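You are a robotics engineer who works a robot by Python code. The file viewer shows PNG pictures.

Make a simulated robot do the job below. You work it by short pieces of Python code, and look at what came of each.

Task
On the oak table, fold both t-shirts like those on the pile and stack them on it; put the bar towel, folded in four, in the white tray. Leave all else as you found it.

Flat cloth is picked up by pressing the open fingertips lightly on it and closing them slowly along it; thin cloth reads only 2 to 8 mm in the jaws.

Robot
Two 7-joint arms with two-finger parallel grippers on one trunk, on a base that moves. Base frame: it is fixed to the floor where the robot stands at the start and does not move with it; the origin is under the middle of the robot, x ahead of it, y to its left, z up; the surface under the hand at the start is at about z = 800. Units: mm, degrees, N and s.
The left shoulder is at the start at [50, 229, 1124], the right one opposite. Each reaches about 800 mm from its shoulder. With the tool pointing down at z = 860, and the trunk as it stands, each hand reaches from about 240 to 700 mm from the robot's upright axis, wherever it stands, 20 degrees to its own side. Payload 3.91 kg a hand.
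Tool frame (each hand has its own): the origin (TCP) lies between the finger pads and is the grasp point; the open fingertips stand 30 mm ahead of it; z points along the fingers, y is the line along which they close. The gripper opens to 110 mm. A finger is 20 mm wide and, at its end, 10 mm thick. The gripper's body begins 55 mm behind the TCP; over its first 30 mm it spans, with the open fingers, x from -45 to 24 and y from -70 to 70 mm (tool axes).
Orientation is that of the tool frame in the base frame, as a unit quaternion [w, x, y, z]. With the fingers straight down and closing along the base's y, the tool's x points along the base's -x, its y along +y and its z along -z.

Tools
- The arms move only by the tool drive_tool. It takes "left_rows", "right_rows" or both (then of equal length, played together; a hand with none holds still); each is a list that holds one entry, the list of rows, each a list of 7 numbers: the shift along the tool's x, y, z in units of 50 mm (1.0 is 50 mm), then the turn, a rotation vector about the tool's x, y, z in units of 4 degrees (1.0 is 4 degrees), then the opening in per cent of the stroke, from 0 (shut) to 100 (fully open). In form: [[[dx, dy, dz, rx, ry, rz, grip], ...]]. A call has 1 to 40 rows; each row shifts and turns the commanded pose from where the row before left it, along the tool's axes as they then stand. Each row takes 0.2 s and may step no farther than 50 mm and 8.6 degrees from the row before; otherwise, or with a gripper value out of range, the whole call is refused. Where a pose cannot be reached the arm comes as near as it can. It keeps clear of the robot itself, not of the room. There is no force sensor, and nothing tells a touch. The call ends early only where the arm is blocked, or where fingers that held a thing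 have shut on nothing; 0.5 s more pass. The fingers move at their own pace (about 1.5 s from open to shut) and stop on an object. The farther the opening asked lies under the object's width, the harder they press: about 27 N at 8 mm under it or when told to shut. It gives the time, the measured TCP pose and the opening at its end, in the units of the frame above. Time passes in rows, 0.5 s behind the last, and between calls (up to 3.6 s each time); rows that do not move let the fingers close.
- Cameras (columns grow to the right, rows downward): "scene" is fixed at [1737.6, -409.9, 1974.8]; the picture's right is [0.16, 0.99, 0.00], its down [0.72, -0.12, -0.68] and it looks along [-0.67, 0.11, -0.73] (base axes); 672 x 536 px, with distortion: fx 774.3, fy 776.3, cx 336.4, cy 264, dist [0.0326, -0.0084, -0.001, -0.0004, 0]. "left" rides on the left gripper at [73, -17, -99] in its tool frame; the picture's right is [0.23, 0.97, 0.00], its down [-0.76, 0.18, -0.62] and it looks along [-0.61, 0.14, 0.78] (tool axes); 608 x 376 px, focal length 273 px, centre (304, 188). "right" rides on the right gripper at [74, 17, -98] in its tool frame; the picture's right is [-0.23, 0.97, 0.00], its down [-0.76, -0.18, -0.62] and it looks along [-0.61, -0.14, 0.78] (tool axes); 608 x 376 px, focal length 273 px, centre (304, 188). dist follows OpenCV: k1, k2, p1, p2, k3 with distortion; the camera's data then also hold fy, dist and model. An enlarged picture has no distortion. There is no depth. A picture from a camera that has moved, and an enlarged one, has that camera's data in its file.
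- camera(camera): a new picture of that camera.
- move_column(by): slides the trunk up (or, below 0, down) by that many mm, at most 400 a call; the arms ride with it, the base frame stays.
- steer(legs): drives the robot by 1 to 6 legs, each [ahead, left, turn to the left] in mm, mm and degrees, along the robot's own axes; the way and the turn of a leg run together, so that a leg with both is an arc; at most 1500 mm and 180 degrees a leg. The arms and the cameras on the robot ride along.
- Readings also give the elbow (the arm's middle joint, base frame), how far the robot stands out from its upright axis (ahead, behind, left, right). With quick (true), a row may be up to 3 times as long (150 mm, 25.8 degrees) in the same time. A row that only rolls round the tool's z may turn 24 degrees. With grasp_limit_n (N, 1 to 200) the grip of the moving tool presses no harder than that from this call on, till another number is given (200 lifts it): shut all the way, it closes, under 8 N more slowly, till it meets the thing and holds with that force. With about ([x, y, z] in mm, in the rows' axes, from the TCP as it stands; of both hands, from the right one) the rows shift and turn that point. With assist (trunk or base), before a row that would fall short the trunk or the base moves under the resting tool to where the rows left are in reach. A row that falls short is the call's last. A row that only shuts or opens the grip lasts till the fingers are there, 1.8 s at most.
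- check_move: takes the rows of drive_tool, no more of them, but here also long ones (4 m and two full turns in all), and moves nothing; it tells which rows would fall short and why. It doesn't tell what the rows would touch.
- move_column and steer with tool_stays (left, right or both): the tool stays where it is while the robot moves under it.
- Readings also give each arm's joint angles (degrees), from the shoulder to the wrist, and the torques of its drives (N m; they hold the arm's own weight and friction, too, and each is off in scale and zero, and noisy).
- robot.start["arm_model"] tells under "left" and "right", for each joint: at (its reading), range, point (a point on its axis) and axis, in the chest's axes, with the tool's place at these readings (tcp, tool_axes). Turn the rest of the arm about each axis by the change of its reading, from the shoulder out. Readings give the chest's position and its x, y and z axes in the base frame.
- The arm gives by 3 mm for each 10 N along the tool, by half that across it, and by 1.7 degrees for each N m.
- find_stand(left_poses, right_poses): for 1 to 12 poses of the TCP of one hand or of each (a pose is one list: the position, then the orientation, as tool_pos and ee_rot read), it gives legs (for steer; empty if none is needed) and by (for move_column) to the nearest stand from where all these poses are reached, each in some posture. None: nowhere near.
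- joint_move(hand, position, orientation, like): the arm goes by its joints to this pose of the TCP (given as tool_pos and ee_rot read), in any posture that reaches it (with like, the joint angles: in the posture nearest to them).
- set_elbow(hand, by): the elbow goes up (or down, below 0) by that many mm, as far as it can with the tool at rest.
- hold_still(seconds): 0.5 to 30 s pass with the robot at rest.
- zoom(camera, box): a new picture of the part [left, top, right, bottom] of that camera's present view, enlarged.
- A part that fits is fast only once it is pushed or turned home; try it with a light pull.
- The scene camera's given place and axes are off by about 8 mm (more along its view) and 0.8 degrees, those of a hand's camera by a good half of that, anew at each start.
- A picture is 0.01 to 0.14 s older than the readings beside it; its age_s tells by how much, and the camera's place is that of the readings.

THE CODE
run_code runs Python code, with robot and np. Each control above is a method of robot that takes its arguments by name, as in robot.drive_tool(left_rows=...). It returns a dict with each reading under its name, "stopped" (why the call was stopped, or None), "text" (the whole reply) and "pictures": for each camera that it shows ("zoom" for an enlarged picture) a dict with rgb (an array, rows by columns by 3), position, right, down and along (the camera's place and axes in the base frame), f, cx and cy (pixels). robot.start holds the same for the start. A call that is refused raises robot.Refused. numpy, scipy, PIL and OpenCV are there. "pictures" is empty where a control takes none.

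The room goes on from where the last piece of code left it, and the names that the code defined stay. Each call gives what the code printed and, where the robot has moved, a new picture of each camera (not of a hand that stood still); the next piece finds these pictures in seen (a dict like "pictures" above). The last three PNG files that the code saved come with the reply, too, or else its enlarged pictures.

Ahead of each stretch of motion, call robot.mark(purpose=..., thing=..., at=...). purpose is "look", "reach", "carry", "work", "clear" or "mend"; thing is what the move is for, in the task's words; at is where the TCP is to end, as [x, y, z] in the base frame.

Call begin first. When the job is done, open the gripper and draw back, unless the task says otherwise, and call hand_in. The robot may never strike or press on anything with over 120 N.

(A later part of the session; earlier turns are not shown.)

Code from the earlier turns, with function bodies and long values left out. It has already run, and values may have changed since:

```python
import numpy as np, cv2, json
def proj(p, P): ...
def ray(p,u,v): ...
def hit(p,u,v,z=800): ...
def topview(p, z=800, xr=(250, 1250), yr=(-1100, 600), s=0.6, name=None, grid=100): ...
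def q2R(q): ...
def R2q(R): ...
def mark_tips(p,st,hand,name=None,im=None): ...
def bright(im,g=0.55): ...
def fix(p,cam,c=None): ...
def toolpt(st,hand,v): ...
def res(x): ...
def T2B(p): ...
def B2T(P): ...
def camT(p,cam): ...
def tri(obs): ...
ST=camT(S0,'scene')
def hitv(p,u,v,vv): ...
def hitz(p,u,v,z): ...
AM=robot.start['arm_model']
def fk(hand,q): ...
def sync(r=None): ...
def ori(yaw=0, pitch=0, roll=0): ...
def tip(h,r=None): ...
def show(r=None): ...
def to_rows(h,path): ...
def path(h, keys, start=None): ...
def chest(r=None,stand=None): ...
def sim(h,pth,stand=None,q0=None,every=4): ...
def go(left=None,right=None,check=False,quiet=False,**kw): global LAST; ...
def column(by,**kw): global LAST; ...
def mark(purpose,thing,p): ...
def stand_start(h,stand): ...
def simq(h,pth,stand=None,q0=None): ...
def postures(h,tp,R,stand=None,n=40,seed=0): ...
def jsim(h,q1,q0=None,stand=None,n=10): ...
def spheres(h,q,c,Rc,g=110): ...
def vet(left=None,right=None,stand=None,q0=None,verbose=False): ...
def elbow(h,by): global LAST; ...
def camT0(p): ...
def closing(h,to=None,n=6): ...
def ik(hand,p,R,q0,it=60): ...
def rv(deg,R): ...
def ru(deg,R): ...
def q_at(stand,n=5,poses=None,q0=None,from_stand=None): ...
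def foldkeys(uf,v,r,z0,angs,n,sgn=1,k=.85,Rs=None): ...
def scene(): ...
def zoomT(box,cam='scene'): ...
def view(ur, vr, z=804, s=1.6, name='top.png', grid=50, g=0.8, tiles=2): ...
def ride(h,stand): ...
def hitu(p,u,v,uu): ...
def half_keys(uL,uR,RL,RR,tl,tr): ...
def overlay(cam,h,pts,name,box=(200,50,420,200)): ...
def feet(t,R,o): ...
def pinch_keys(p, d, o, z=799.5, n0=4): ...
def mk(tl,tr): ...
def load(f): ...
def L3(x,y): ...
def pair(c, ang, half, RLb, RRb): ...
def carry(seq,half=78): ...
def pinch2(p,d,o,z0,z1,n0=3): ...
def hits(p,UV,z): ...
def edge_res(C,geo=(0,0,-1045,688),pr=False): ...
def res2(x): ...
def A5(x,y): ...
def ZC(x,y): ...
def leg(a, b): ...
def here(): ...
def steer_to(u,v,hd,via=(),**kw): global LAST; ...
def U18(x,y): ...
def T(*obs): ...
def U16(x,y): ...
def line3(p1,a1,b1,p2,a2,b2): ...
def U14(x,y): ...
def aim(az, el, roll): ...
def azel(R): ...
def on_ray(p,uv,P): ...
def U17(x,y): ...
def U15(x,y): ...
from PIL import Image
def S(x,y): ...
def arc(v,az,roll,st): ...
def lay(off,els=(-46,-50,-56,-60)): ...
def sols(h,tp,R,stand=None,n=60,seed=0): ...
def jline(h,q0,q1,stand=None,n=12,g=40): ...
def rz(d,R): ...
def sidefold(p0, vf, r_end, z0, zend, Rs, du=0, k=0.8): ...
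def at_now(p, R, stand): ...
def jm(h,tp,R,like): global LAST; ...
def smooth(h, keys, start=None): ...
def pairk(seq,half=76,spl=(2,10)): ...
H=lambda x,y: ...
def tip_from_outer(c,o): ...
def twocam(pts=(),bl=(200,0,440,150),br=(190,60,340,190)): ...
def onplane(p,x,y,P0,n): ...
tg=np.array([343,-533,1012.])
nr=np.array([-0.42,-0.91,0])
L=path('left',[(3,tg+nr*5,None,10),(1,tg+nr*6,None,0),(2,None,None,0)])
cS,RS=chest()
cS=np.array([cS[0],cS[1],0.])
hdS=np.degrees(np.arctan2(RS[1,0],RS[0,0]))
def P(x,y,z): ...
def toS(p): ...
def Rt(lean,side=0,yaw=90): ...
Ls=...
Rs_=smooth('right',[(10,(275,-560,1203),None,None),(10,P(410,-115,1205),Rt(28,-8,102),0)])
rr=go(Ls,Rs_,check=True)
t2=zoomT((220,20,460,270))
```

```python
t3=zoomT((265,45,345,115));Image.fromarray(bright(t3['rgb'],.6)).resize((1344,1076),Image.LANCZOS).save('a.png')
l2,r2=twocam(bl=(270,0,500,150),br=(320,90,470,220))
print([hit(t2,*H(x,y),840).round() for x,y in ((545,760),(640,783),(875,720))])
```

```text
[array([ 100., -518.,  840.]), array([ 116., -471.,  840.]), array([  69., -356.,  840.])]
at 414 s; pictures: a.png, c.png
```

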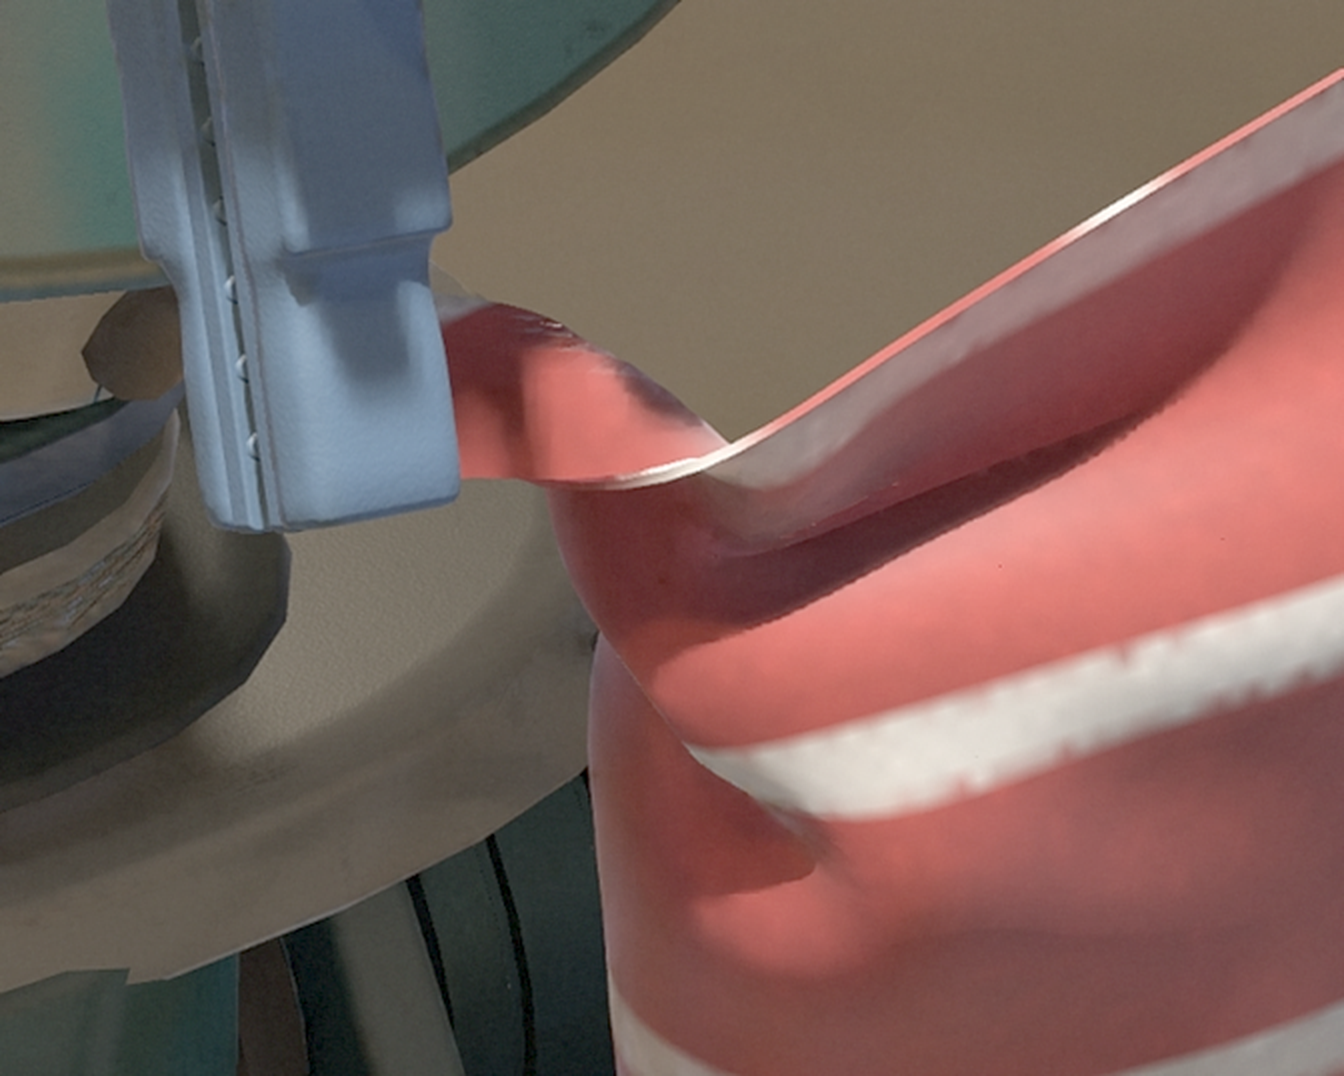

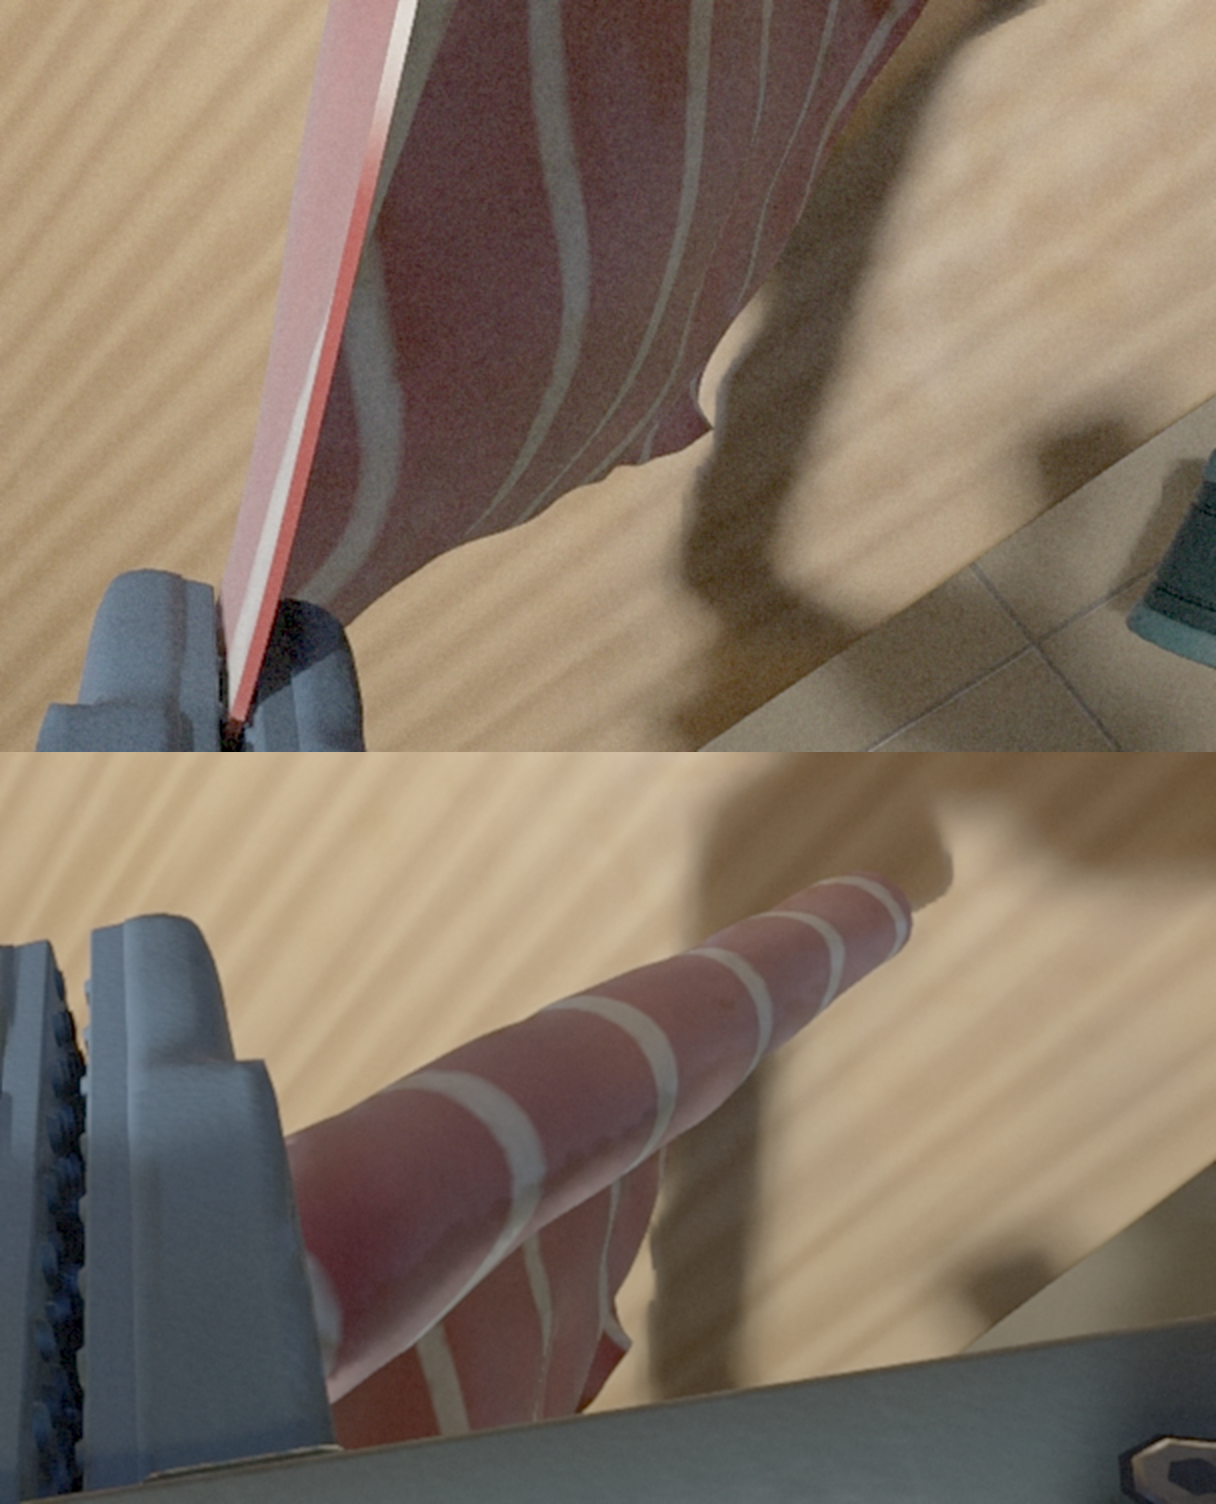

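```python
ks=[(4,352,1195,28,106),(3,384,1150,28,107),(4,470,1050,28,108),(4,570,937,29,108),(4,660,852,31,109),(4,722,819,35,110)]
yc=-32
L=path('left',[(n,P(x,yc+hw,z),Rt(a,-6),None) for n,x,z,a,hw in ks]);R=path('right',[(n,P(x,yc-hw,z+3),Rt(a,-8,102),None) for n,x,z,a,hw in ks])
q=vet(L,R);rr=go(L,R,check=True)
def viewS(xr,yr,z=804,s=2.0,name='top.png',g=0.7,grid=50):
    # top view in the frame of this stand
    c=np.array([P(x,y,z) for x in xr for y in yr]);uv=proj(ST,c)
    p=zoomT([max(0,uv[:,0].min()-4),max(0,uv[:,1].min()-4),min(672,uv[:,0].max()+4),min(536,uv[:,1].max()+4)])
    im=topview(camS(p),z=z,xr=xr,yr=yr,s=s,grid=grid);Image.fromarray(bright(np.array(im),g)).save(name);return p
def camS(p):
    q=dict(p);q['position']=toS(p['position'])
    for k in ('right','down','along'): q[k]=RS.T@p[k]
    return q
if 'every row' in rr['text']:
    mark('work','bar towel',P(705,yc,845));go(L,R);viewS((280,800),(-250,200))
```

```text
ik err L/R [0.1 0.2] | clear hands 66@0 wall 138@11 handle/sill 183 table 54 | joint margin [21. 12.]
  end q [  82.    8. -109.   44. -104.   40.  -42.] [  76.   10.  -94.   45. -128.   56.  130.] elbows [ -25. -259. 1097.] [ 230. -708. 1074.]
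max step 39.1 mm 1.0 deg
every row is in reach
t 419.2 stopped None | robot [-206. -652.] 30.0 chest z 1150.6 out [730.0, 300.0, 320.0, 330.0]
  left tip [ 379.5 -225.9  818.6] err [ 0.5 -1.5 -0.4] rot err 0.3 open 2.0 elbow [ -30. -259. 1076.] q [76, 8, -96, 43, -115, 44, -45] tq [18.08, 0.22, 4.52, 1.26]
  right tip [ 489.4 -415.4  821.7] err [-0.3 -0.9 -0.3] rot err 0.2 open 2.0 elbow [ 232. -698. 1109.] q [84, 9, -114, 45, -112, 49, 135] tq [12.55, 0.48, 2.62, -1.55]
at 419 s; pictures: scene, right, left, top.png
```

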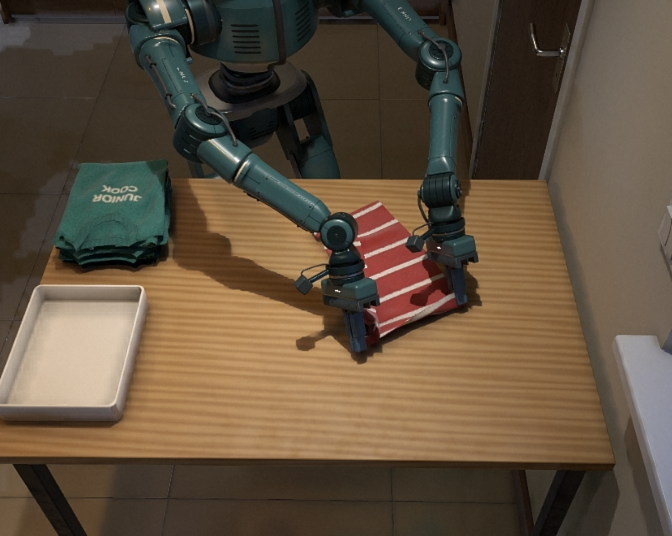

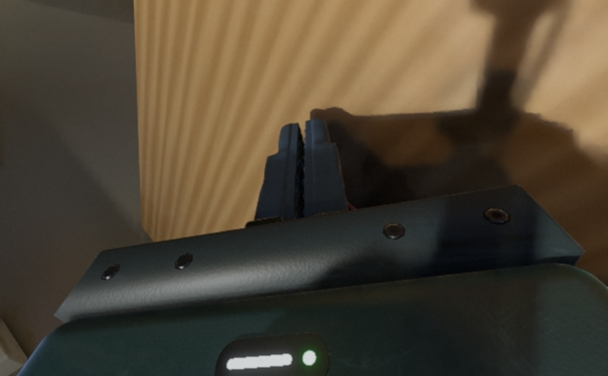

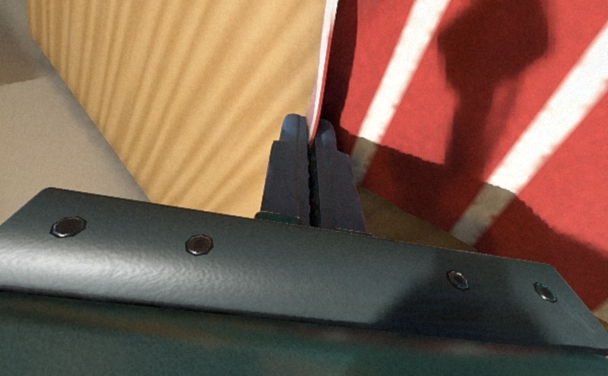

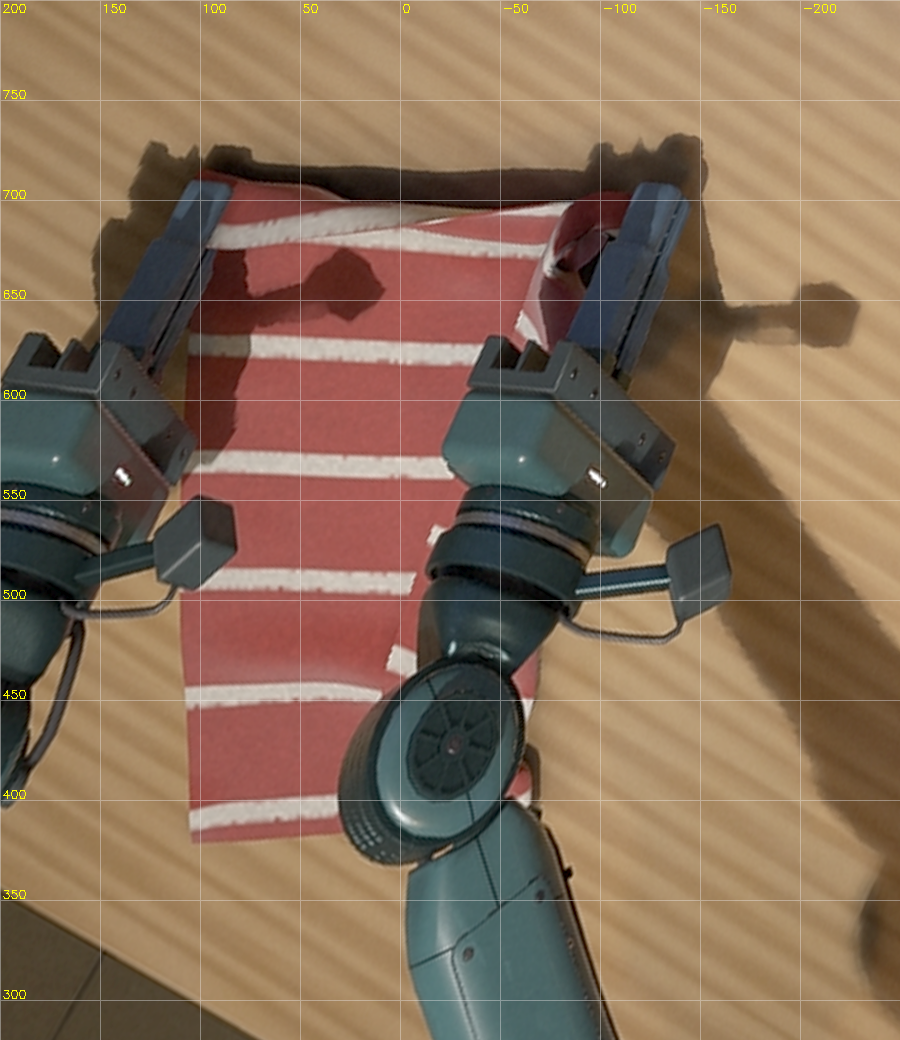

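```python
mark('clear','bar towel',P(480,-20,950))
L=path('left',[(3,P(730,78,820),Rt(36,-6),20),(3,P(752,78,821),Rt(40,-6),24),(3,P(735,85,868),Rt(38,-6),30),(8,P(470,150,925),Rt(12,-3),40)])
R=path('right',[(3,P(730,-143,823),Rt(36,-8,102),20),(3,P(748,-152,826),Rt(40,-8,102),24),(3,P(732,-160,872),Rt(38,-6,102),30),(8,P(470,-215,925),Rt(12,6,102),40)])
q=vet(L,R);rr=go(L,R,check=True)
if 'every row' in rr['text']:
    go(L,R);tv=viewS((280,800),(-250,200))
    Image.fromarray(bright(tv['rgb'],.6)).resize((1344,1076),Image.LANCZOS).save('b.png')
```

```text
ik err L/R [0.1 0.2] | clear hands 75@0 wall 105@16 handle/sill 115 table 48 | joint margin [26. 30.]
  end q [  91.   44.  -94.  111. -100.   80.  -22.] [ 100.   55. -104.  112.  -94.   71.  135.] elbows [-173. -140. 1155.] [ 240. -942. 1179.]
max step 50.9 mm 3.6 deg
every row is in reach
Traceback (most recent call last):
  File "code184", line 6, in <module>
    go(L,R);tv=viewS((280,800),(-250,200))
    ~~^^^^^
  File "code9", line 95, in go
    r=robot.drive_tool(**args,**kw);LAST=r
Refused: row 17 steps farther than a row can; nothing moved
at 419 s; pictures: scene
```

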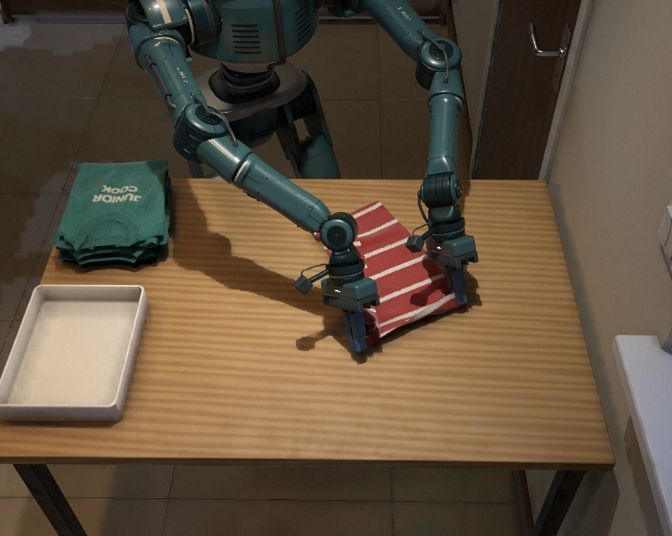

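```python
L=path('left',[(3,P(730,78,820),Rt(36,-6),20),(3,P(752,78,821),Rt(40,-6),24),(3,P(735,85,868),Rt(38,-6),30),(9,P(470,125,915),Rt(12,-3),40)])
R=path('right',[(3,P(730,-143,823),Rt(36,-8,102),20),(3,P(748,-152,826),Rt(40,-8,102),24),(3,P(732,-160,872),Rt(38,-6,102),30),(9,P(470,-175,920),Rt(12,6,102),40)])
q=vet(L,R);rr=go(L,R,check=True)
if 'every row' in rr['text']:
    go(L,R);tv=viewS((280,800),(-250,200))
    Image.fromarray(bright(tv['rgb'],.6)).resize((1344,1076),Image.LANCZOS).save('b.png')
```

```text
ik err L/R [0.1 0.2] | clear hands 75@0 wall 113@17 handle/sill 118 table 48 | joint margin [26. 30.]
  end q [  90.   39.  -94.  109. -101.   79.  -19.] [  76.   49.  -76.  112. -105.   85.  138.] elbows [-151. -148. 1150.] [ 248. -911. 1103.]
max step 44.5 mm 3.2 deg
every row is in reach
t 423.6 stopped None | robot [-206. -652.] 30.0 chest z 1150.4 out [510.0, 300.0, 470.0, 520.0]
  left tip [ 137.7 -311.1  915.1] err [ 0.1 -0.5  0.1] rot err 0.4 open 40.3 elbow [-151. -149. 1152.] q [91, 40, -94, 109, -101, 79, -19] tq [12.87, 0.08, 6.19, 0.71]
  right tip [ 287.8 -571.4  920.3] err [-0.7 -1.6  0.3] rot err 0.3 open 40.9 elbow [ 249. -907. 1196.] q [104, 48, -110, 112, -93, 67, 142] tq [7.94, -0.78, 4.25, -1.11]
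at 424 s; pictures: scene, right, left, top.png, b.png
```

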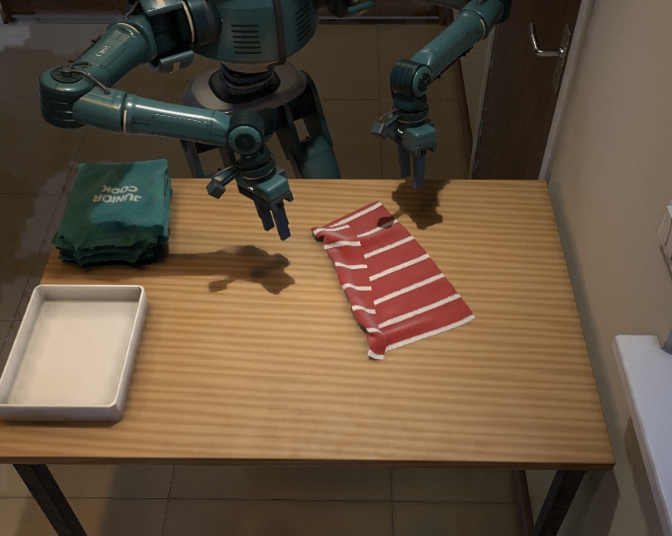

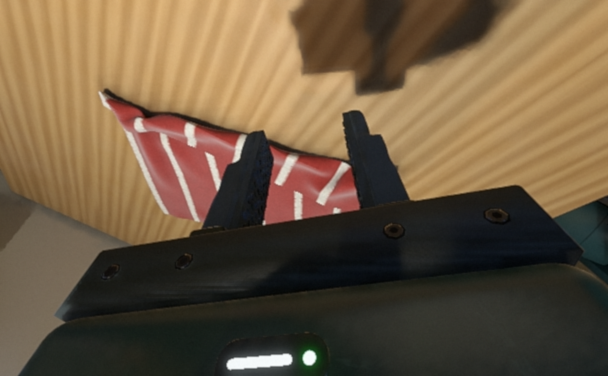

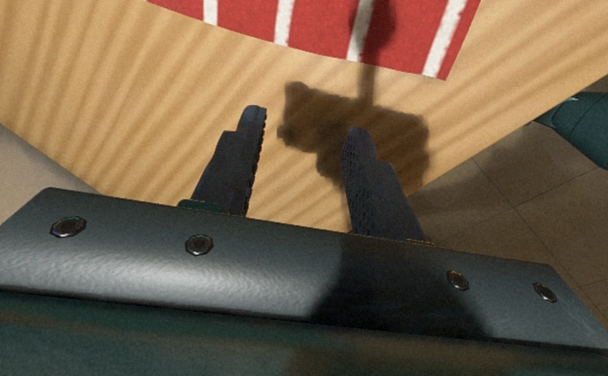

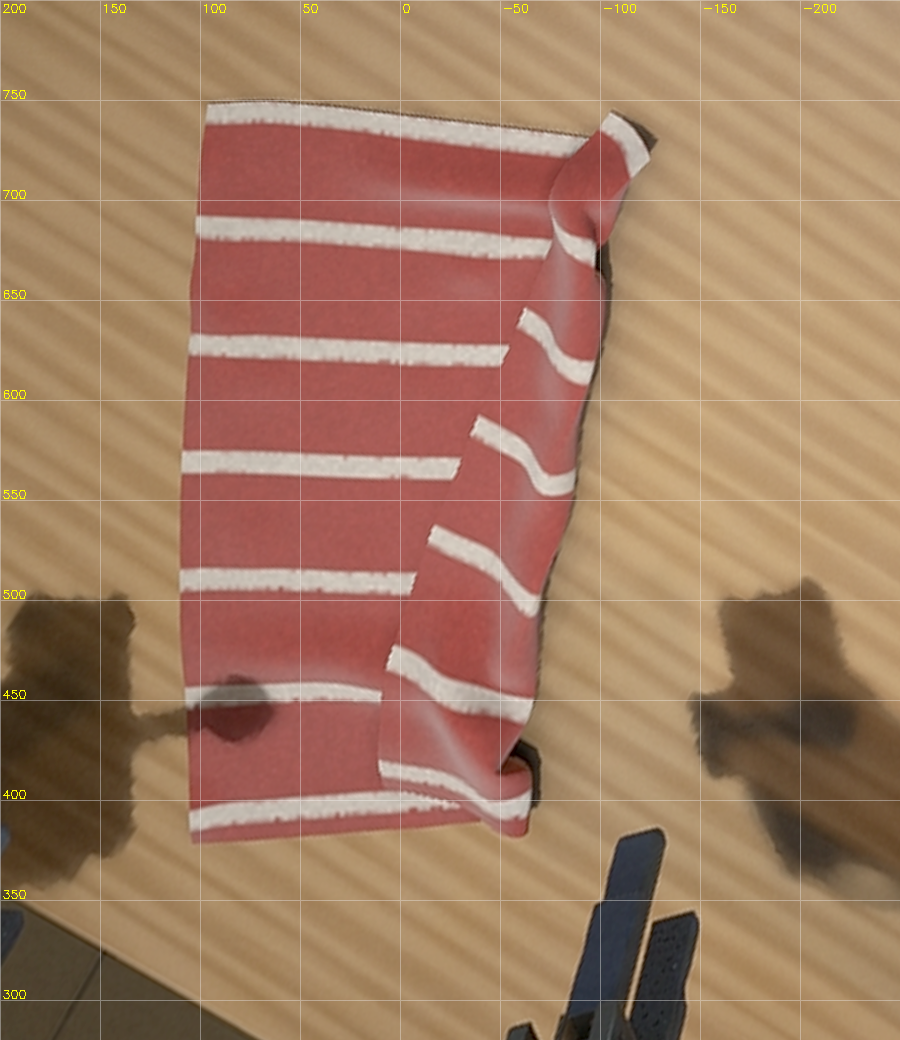

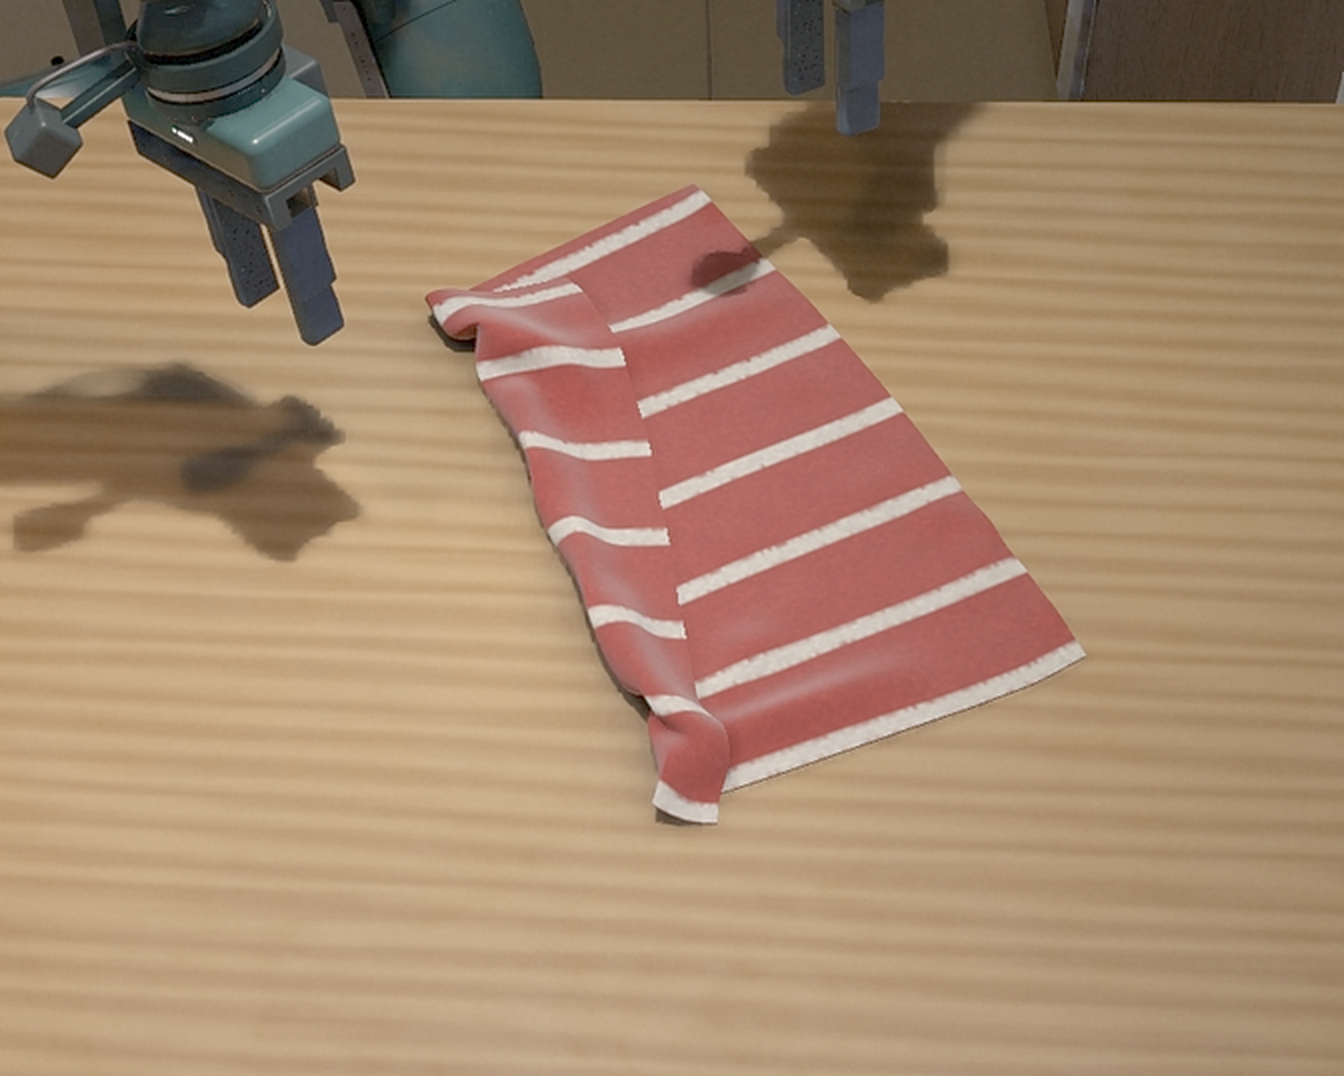

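```python
t3=zoomT((300,205,375,265));Image.fromarray(bright(t3['rgb'],.7)).resize((1344,1076),Image.LANCZOS).save('a.png')
l2,r2=twocam(bl=(330,0,500,100),br=(270,130,430,230))
print(toS(t3['position']).round(),toS(l2['position']).round(),toS(r2['position']).round())
```

```text
[1422. -567. 1958.] [ 454.   65. 1052.] [ 442. -262. 1043.]
at 424 s; pictures: a.png, c.png
```

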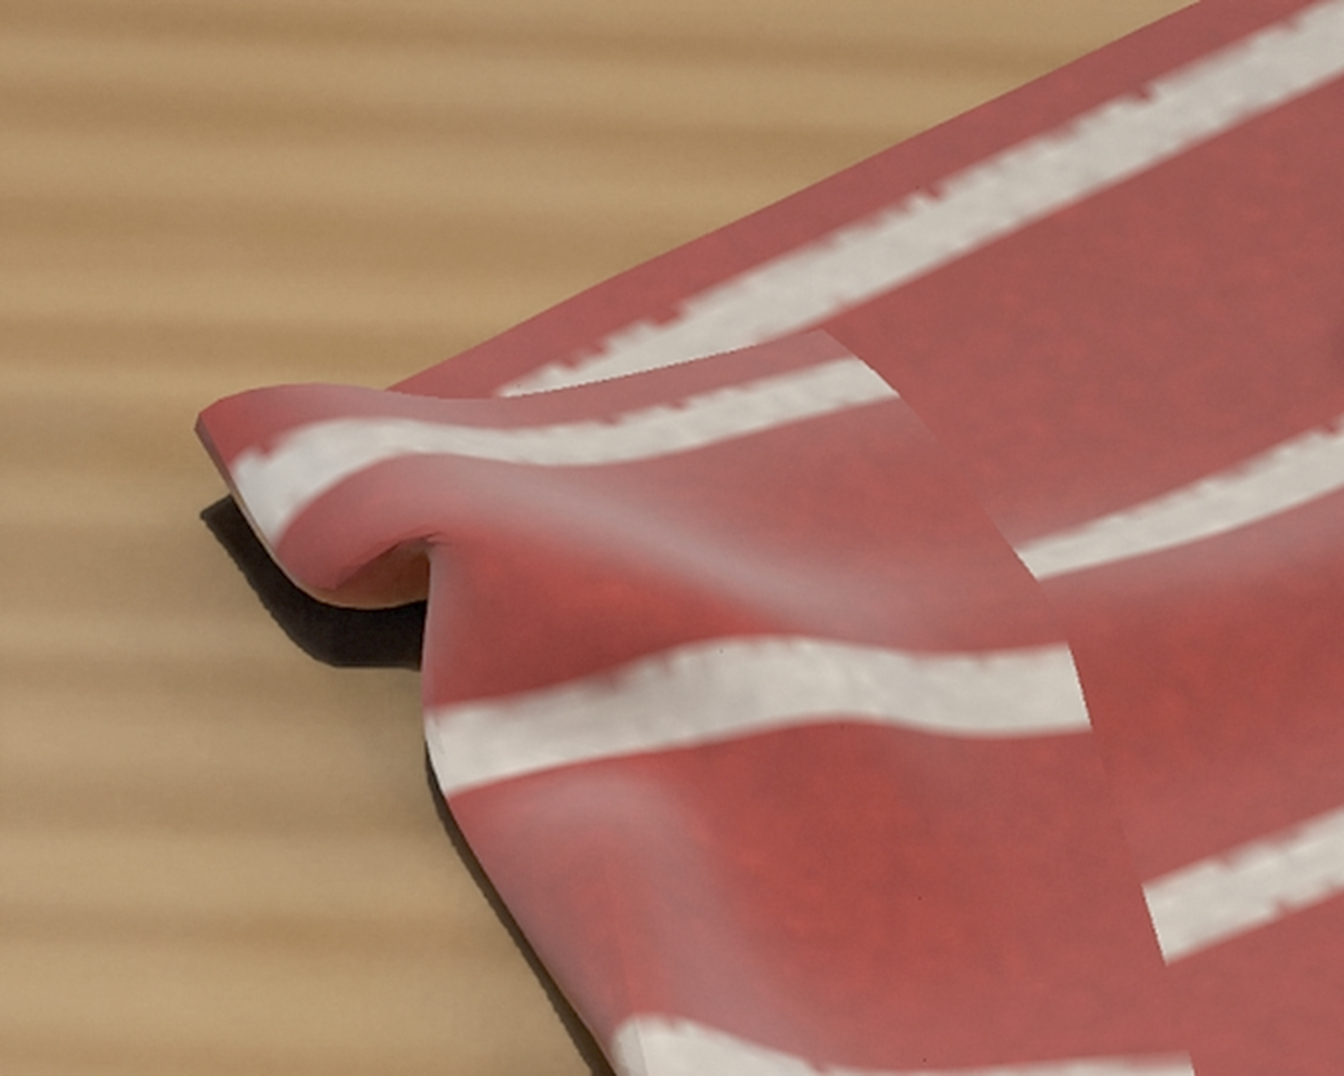

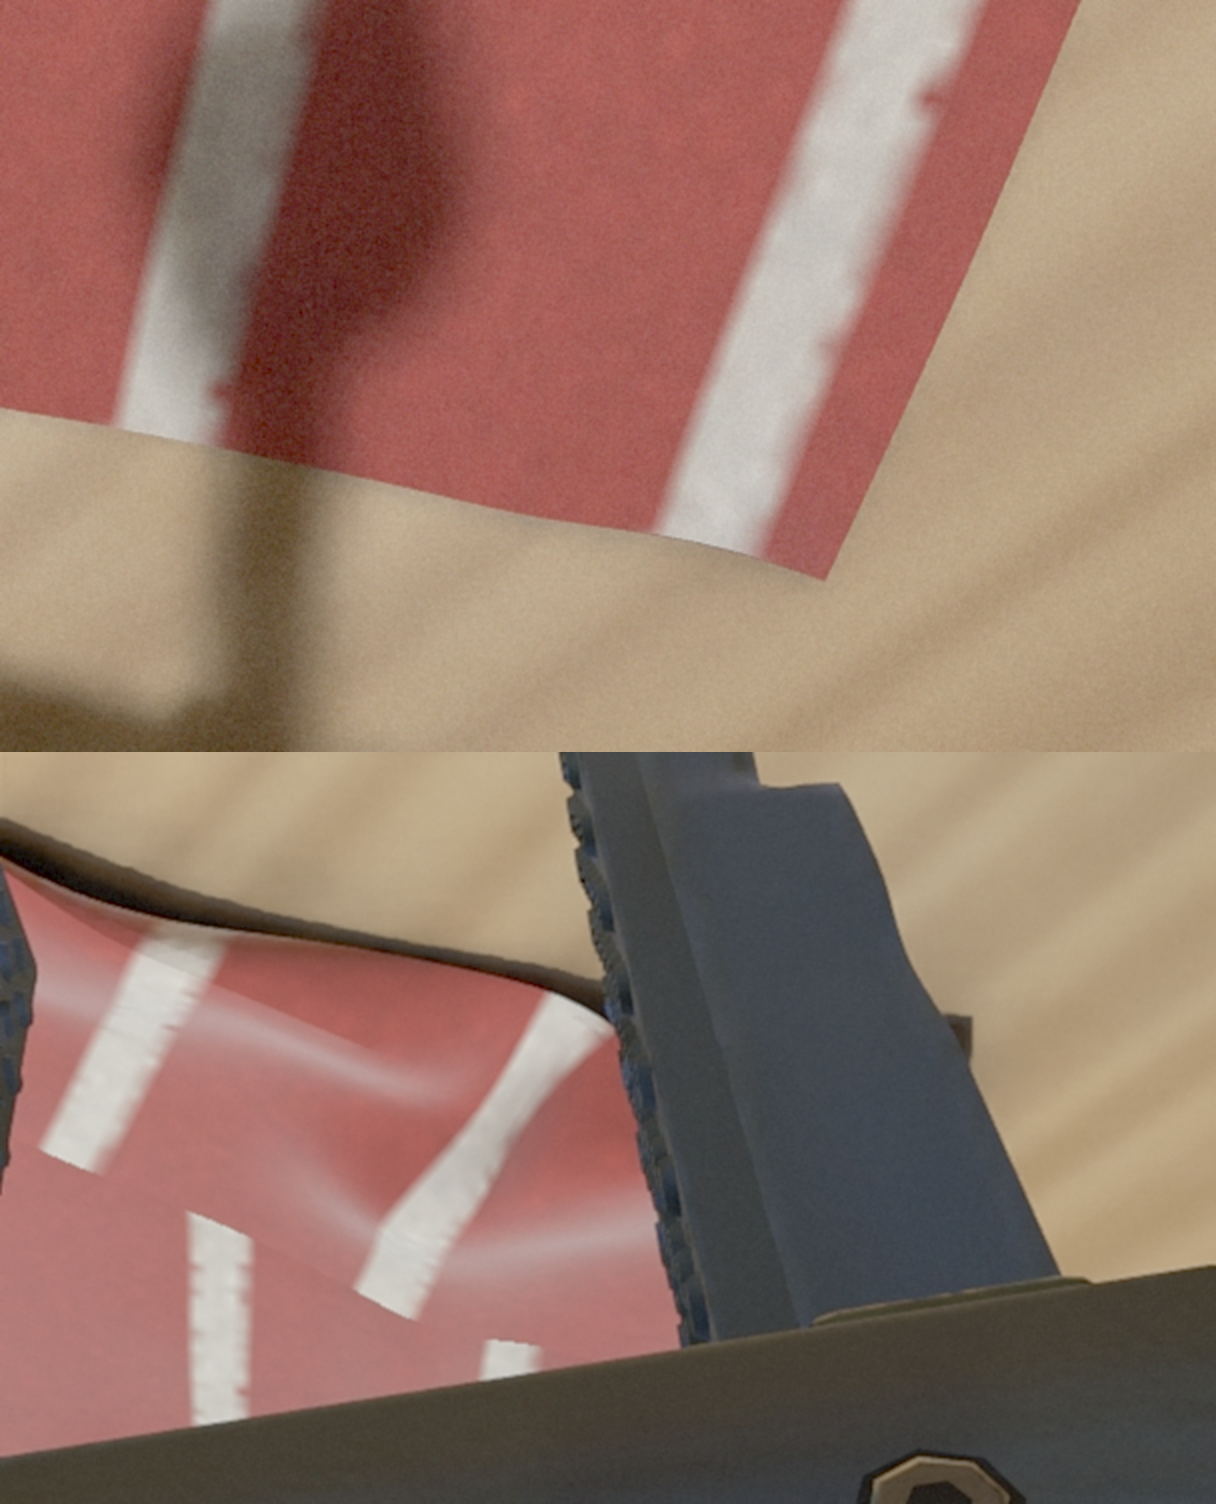

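```python
RF=Rt(-4,0,-98)
R=path('right',[(12,P(440,-120,900),Rt(4,4,2),None),(12,P(405,-42,850),RF,30)])
L=path('left',[(12,P(440,250,900),Rt(10,-10),None),(12,P(430,265,890),Rt(9,-10),40)])
q=vet(L,R);rr=go(L,R,check=True)
```

```text
ik err L/R [  0.2 368.5] | clear hands 185@0 wall 86@9 handle/sill 94 table 10 | joint margin [28.  1.]
  end q [ 86.  69. -95. 116. -95.  70. -43.] [  -3.  -22.   24.  130. -163.   93.  171.] elbows [-306. -123. 1140.] [-101. -733.  859.]
max step 15.6 mm 8.4 deg
right hand would fall short: row 6, 7, 8, 9, 10, 11, 12, 13, 14, 15, 16, 17, 18, 19, 20, 21, 22, 23, 24 (row 6: joint 6, 7 at its end (1 is at the shoulder); short by 5.0 mm and 8.0 degrees; another posture of the arm reaches the last pose; with assist the robot looks for a place from which the rows are in reach)
at 424 s; pictures: scene
```

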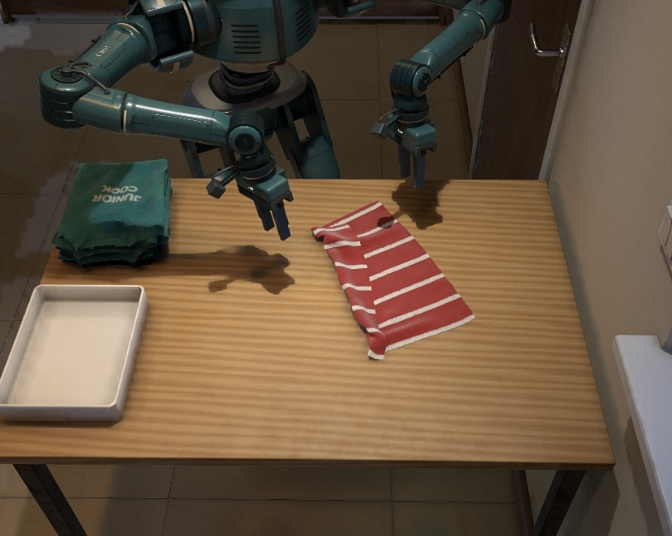

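```python
import linecache
show()
for h in ('left','right'): print(h,toS(tip(h)).round(0))
viewS((330,800),(-220,180),s=2.2)
r=robot.camera(camera='scene');Image.fromarray(r['pictures']['scene']['rgb']).resize((1344,1072),Image.LANCZOS).save('s.png')
l,r=twocam(bl=(0,0,608,376),br=(0,0,608,376))
```

```text
t 423.6 stopped None | robot [-206. -652.] 30.0 chest z 1150.4 out [510.0, 300.0, 470.0, 520.0]
  left tip [ 137.7 -311.1  915.1] err [ 0.1 -0.5  0.1] rot err 0.4 open 40.3 elbow [-151. -149. 1152.] q [91, 40, -94, 109, -101, 79, -19] tq [12.87, 0.08, 6.19, 0.71]
  right tip [ 287.8 -571.4  920.3] err [-0.7 -1.6  0.3] rot err 0.3 open 40.9 elbow [ 249. -907. 1196.] q [104, 48, -110, 112, -93, 67, 142] tq [7.94, -0.78, 4.25, -1.11]
left [470. 125. 915.]
right [ 470. -175.  920.]
at 424 s; pictures: top.png, s.png, c.png
```

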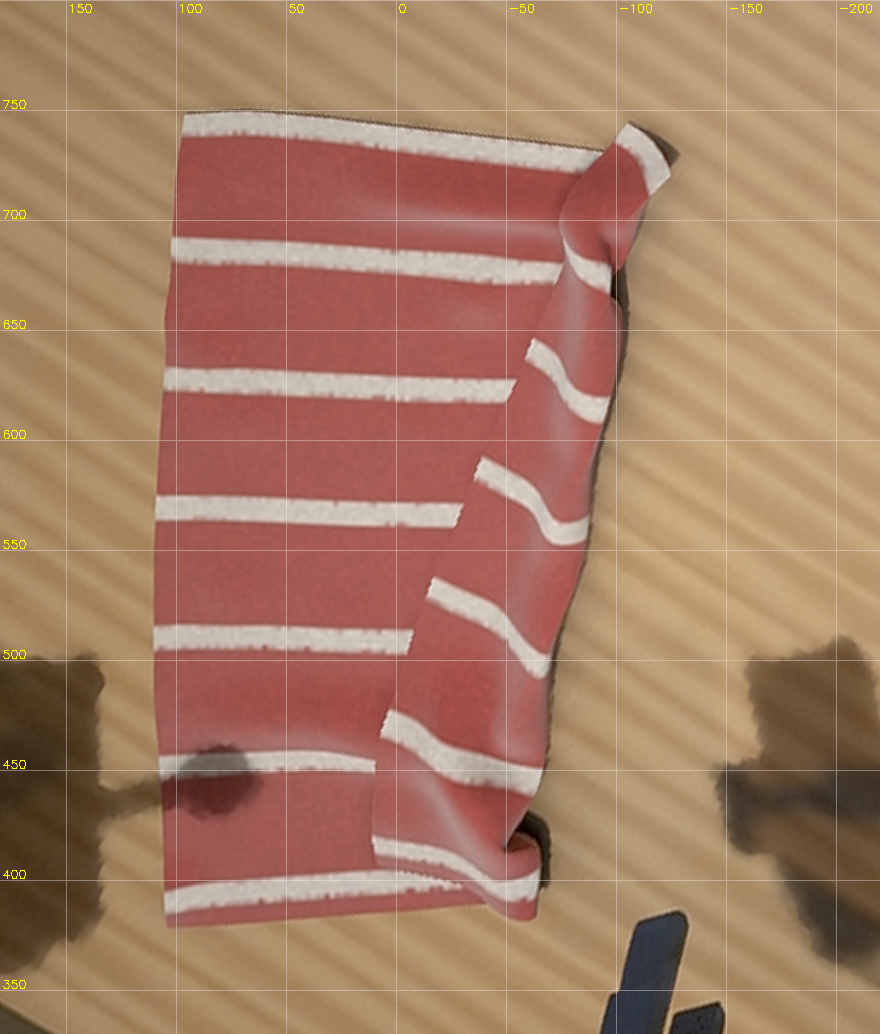

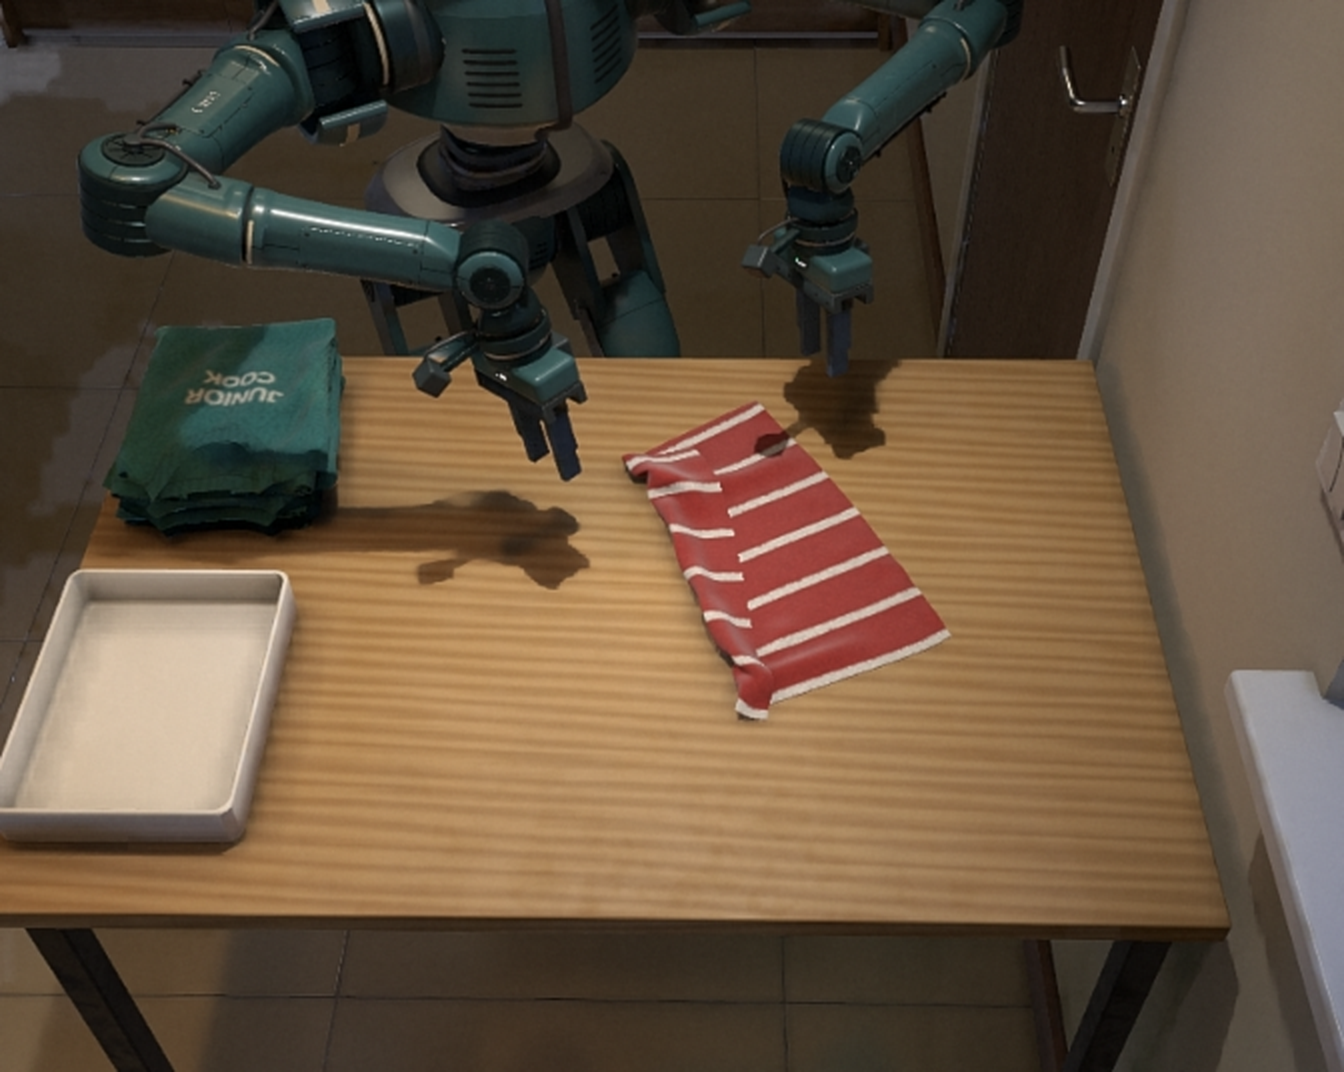

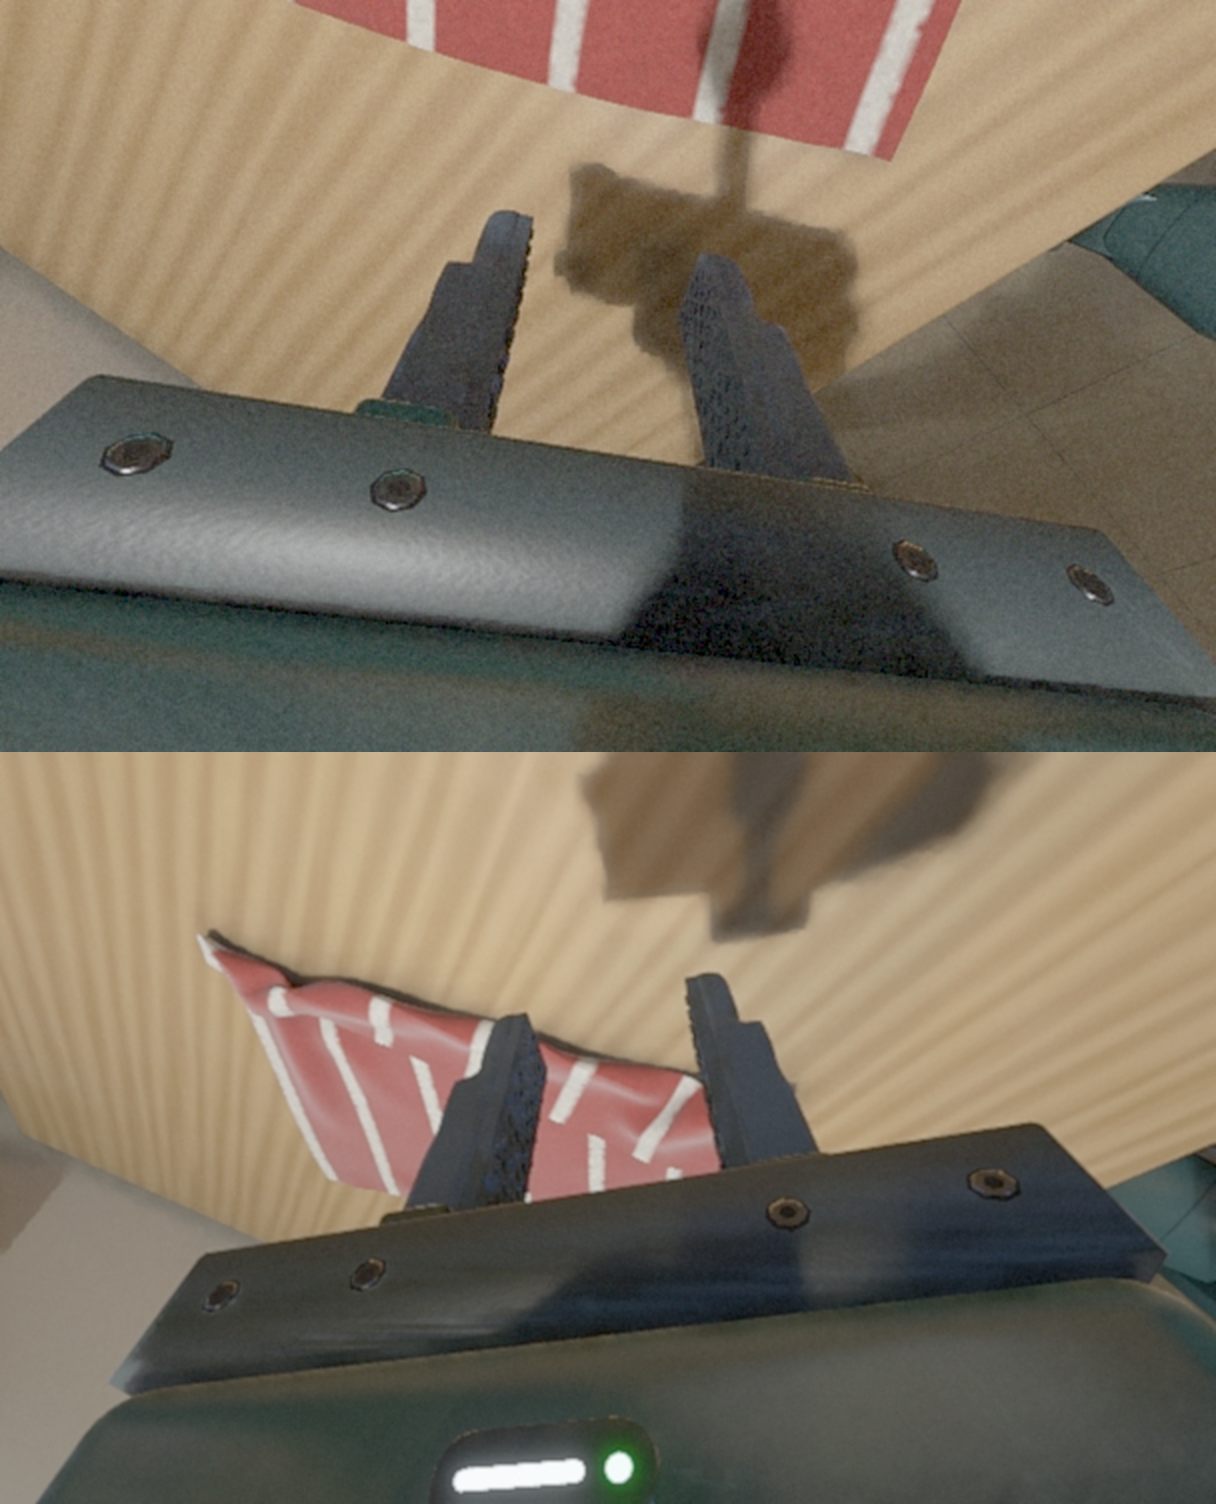

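```python
print(np.array(AM['right']['range']).round(0).tolist())
Rg=Rt(-4,0,-98)
Rr=path('right',[(11,P(450,-120,915),Rt(4,3,182),34),(11,P(405,-42,850),Rg,30)])
Ll=path('left',[(12,P(440,265,925),Rt(6,-3),40),(10,None,None,40)])
q=vet(Ll,Rr)
go(Ll,Rr,check=True)
```

```text
[[-66.0, 170.0], [-23.0, 147.0], [-147.0, 147.0], [2.0, 144.0], [-164.0, 164.0], [-115.0, 115.0], [-172.0, 172.0]]
ik err L/R [0.2 0.2] | clear hands 128@21 wall 86@10 handle/sill 105 table 123 | joint margin [30. 33.]
  end q [ 92.  62. -94. 113. -93.  82. -39.] [  93.   20. -108.  100.  -86.   73.   -4.] elbows [-273. -121. 1155.] [ 255. -757. 1160.]
max step 18.3 mm 7.3 deg
every row is in reach
at 424 s; pictures: scene
```

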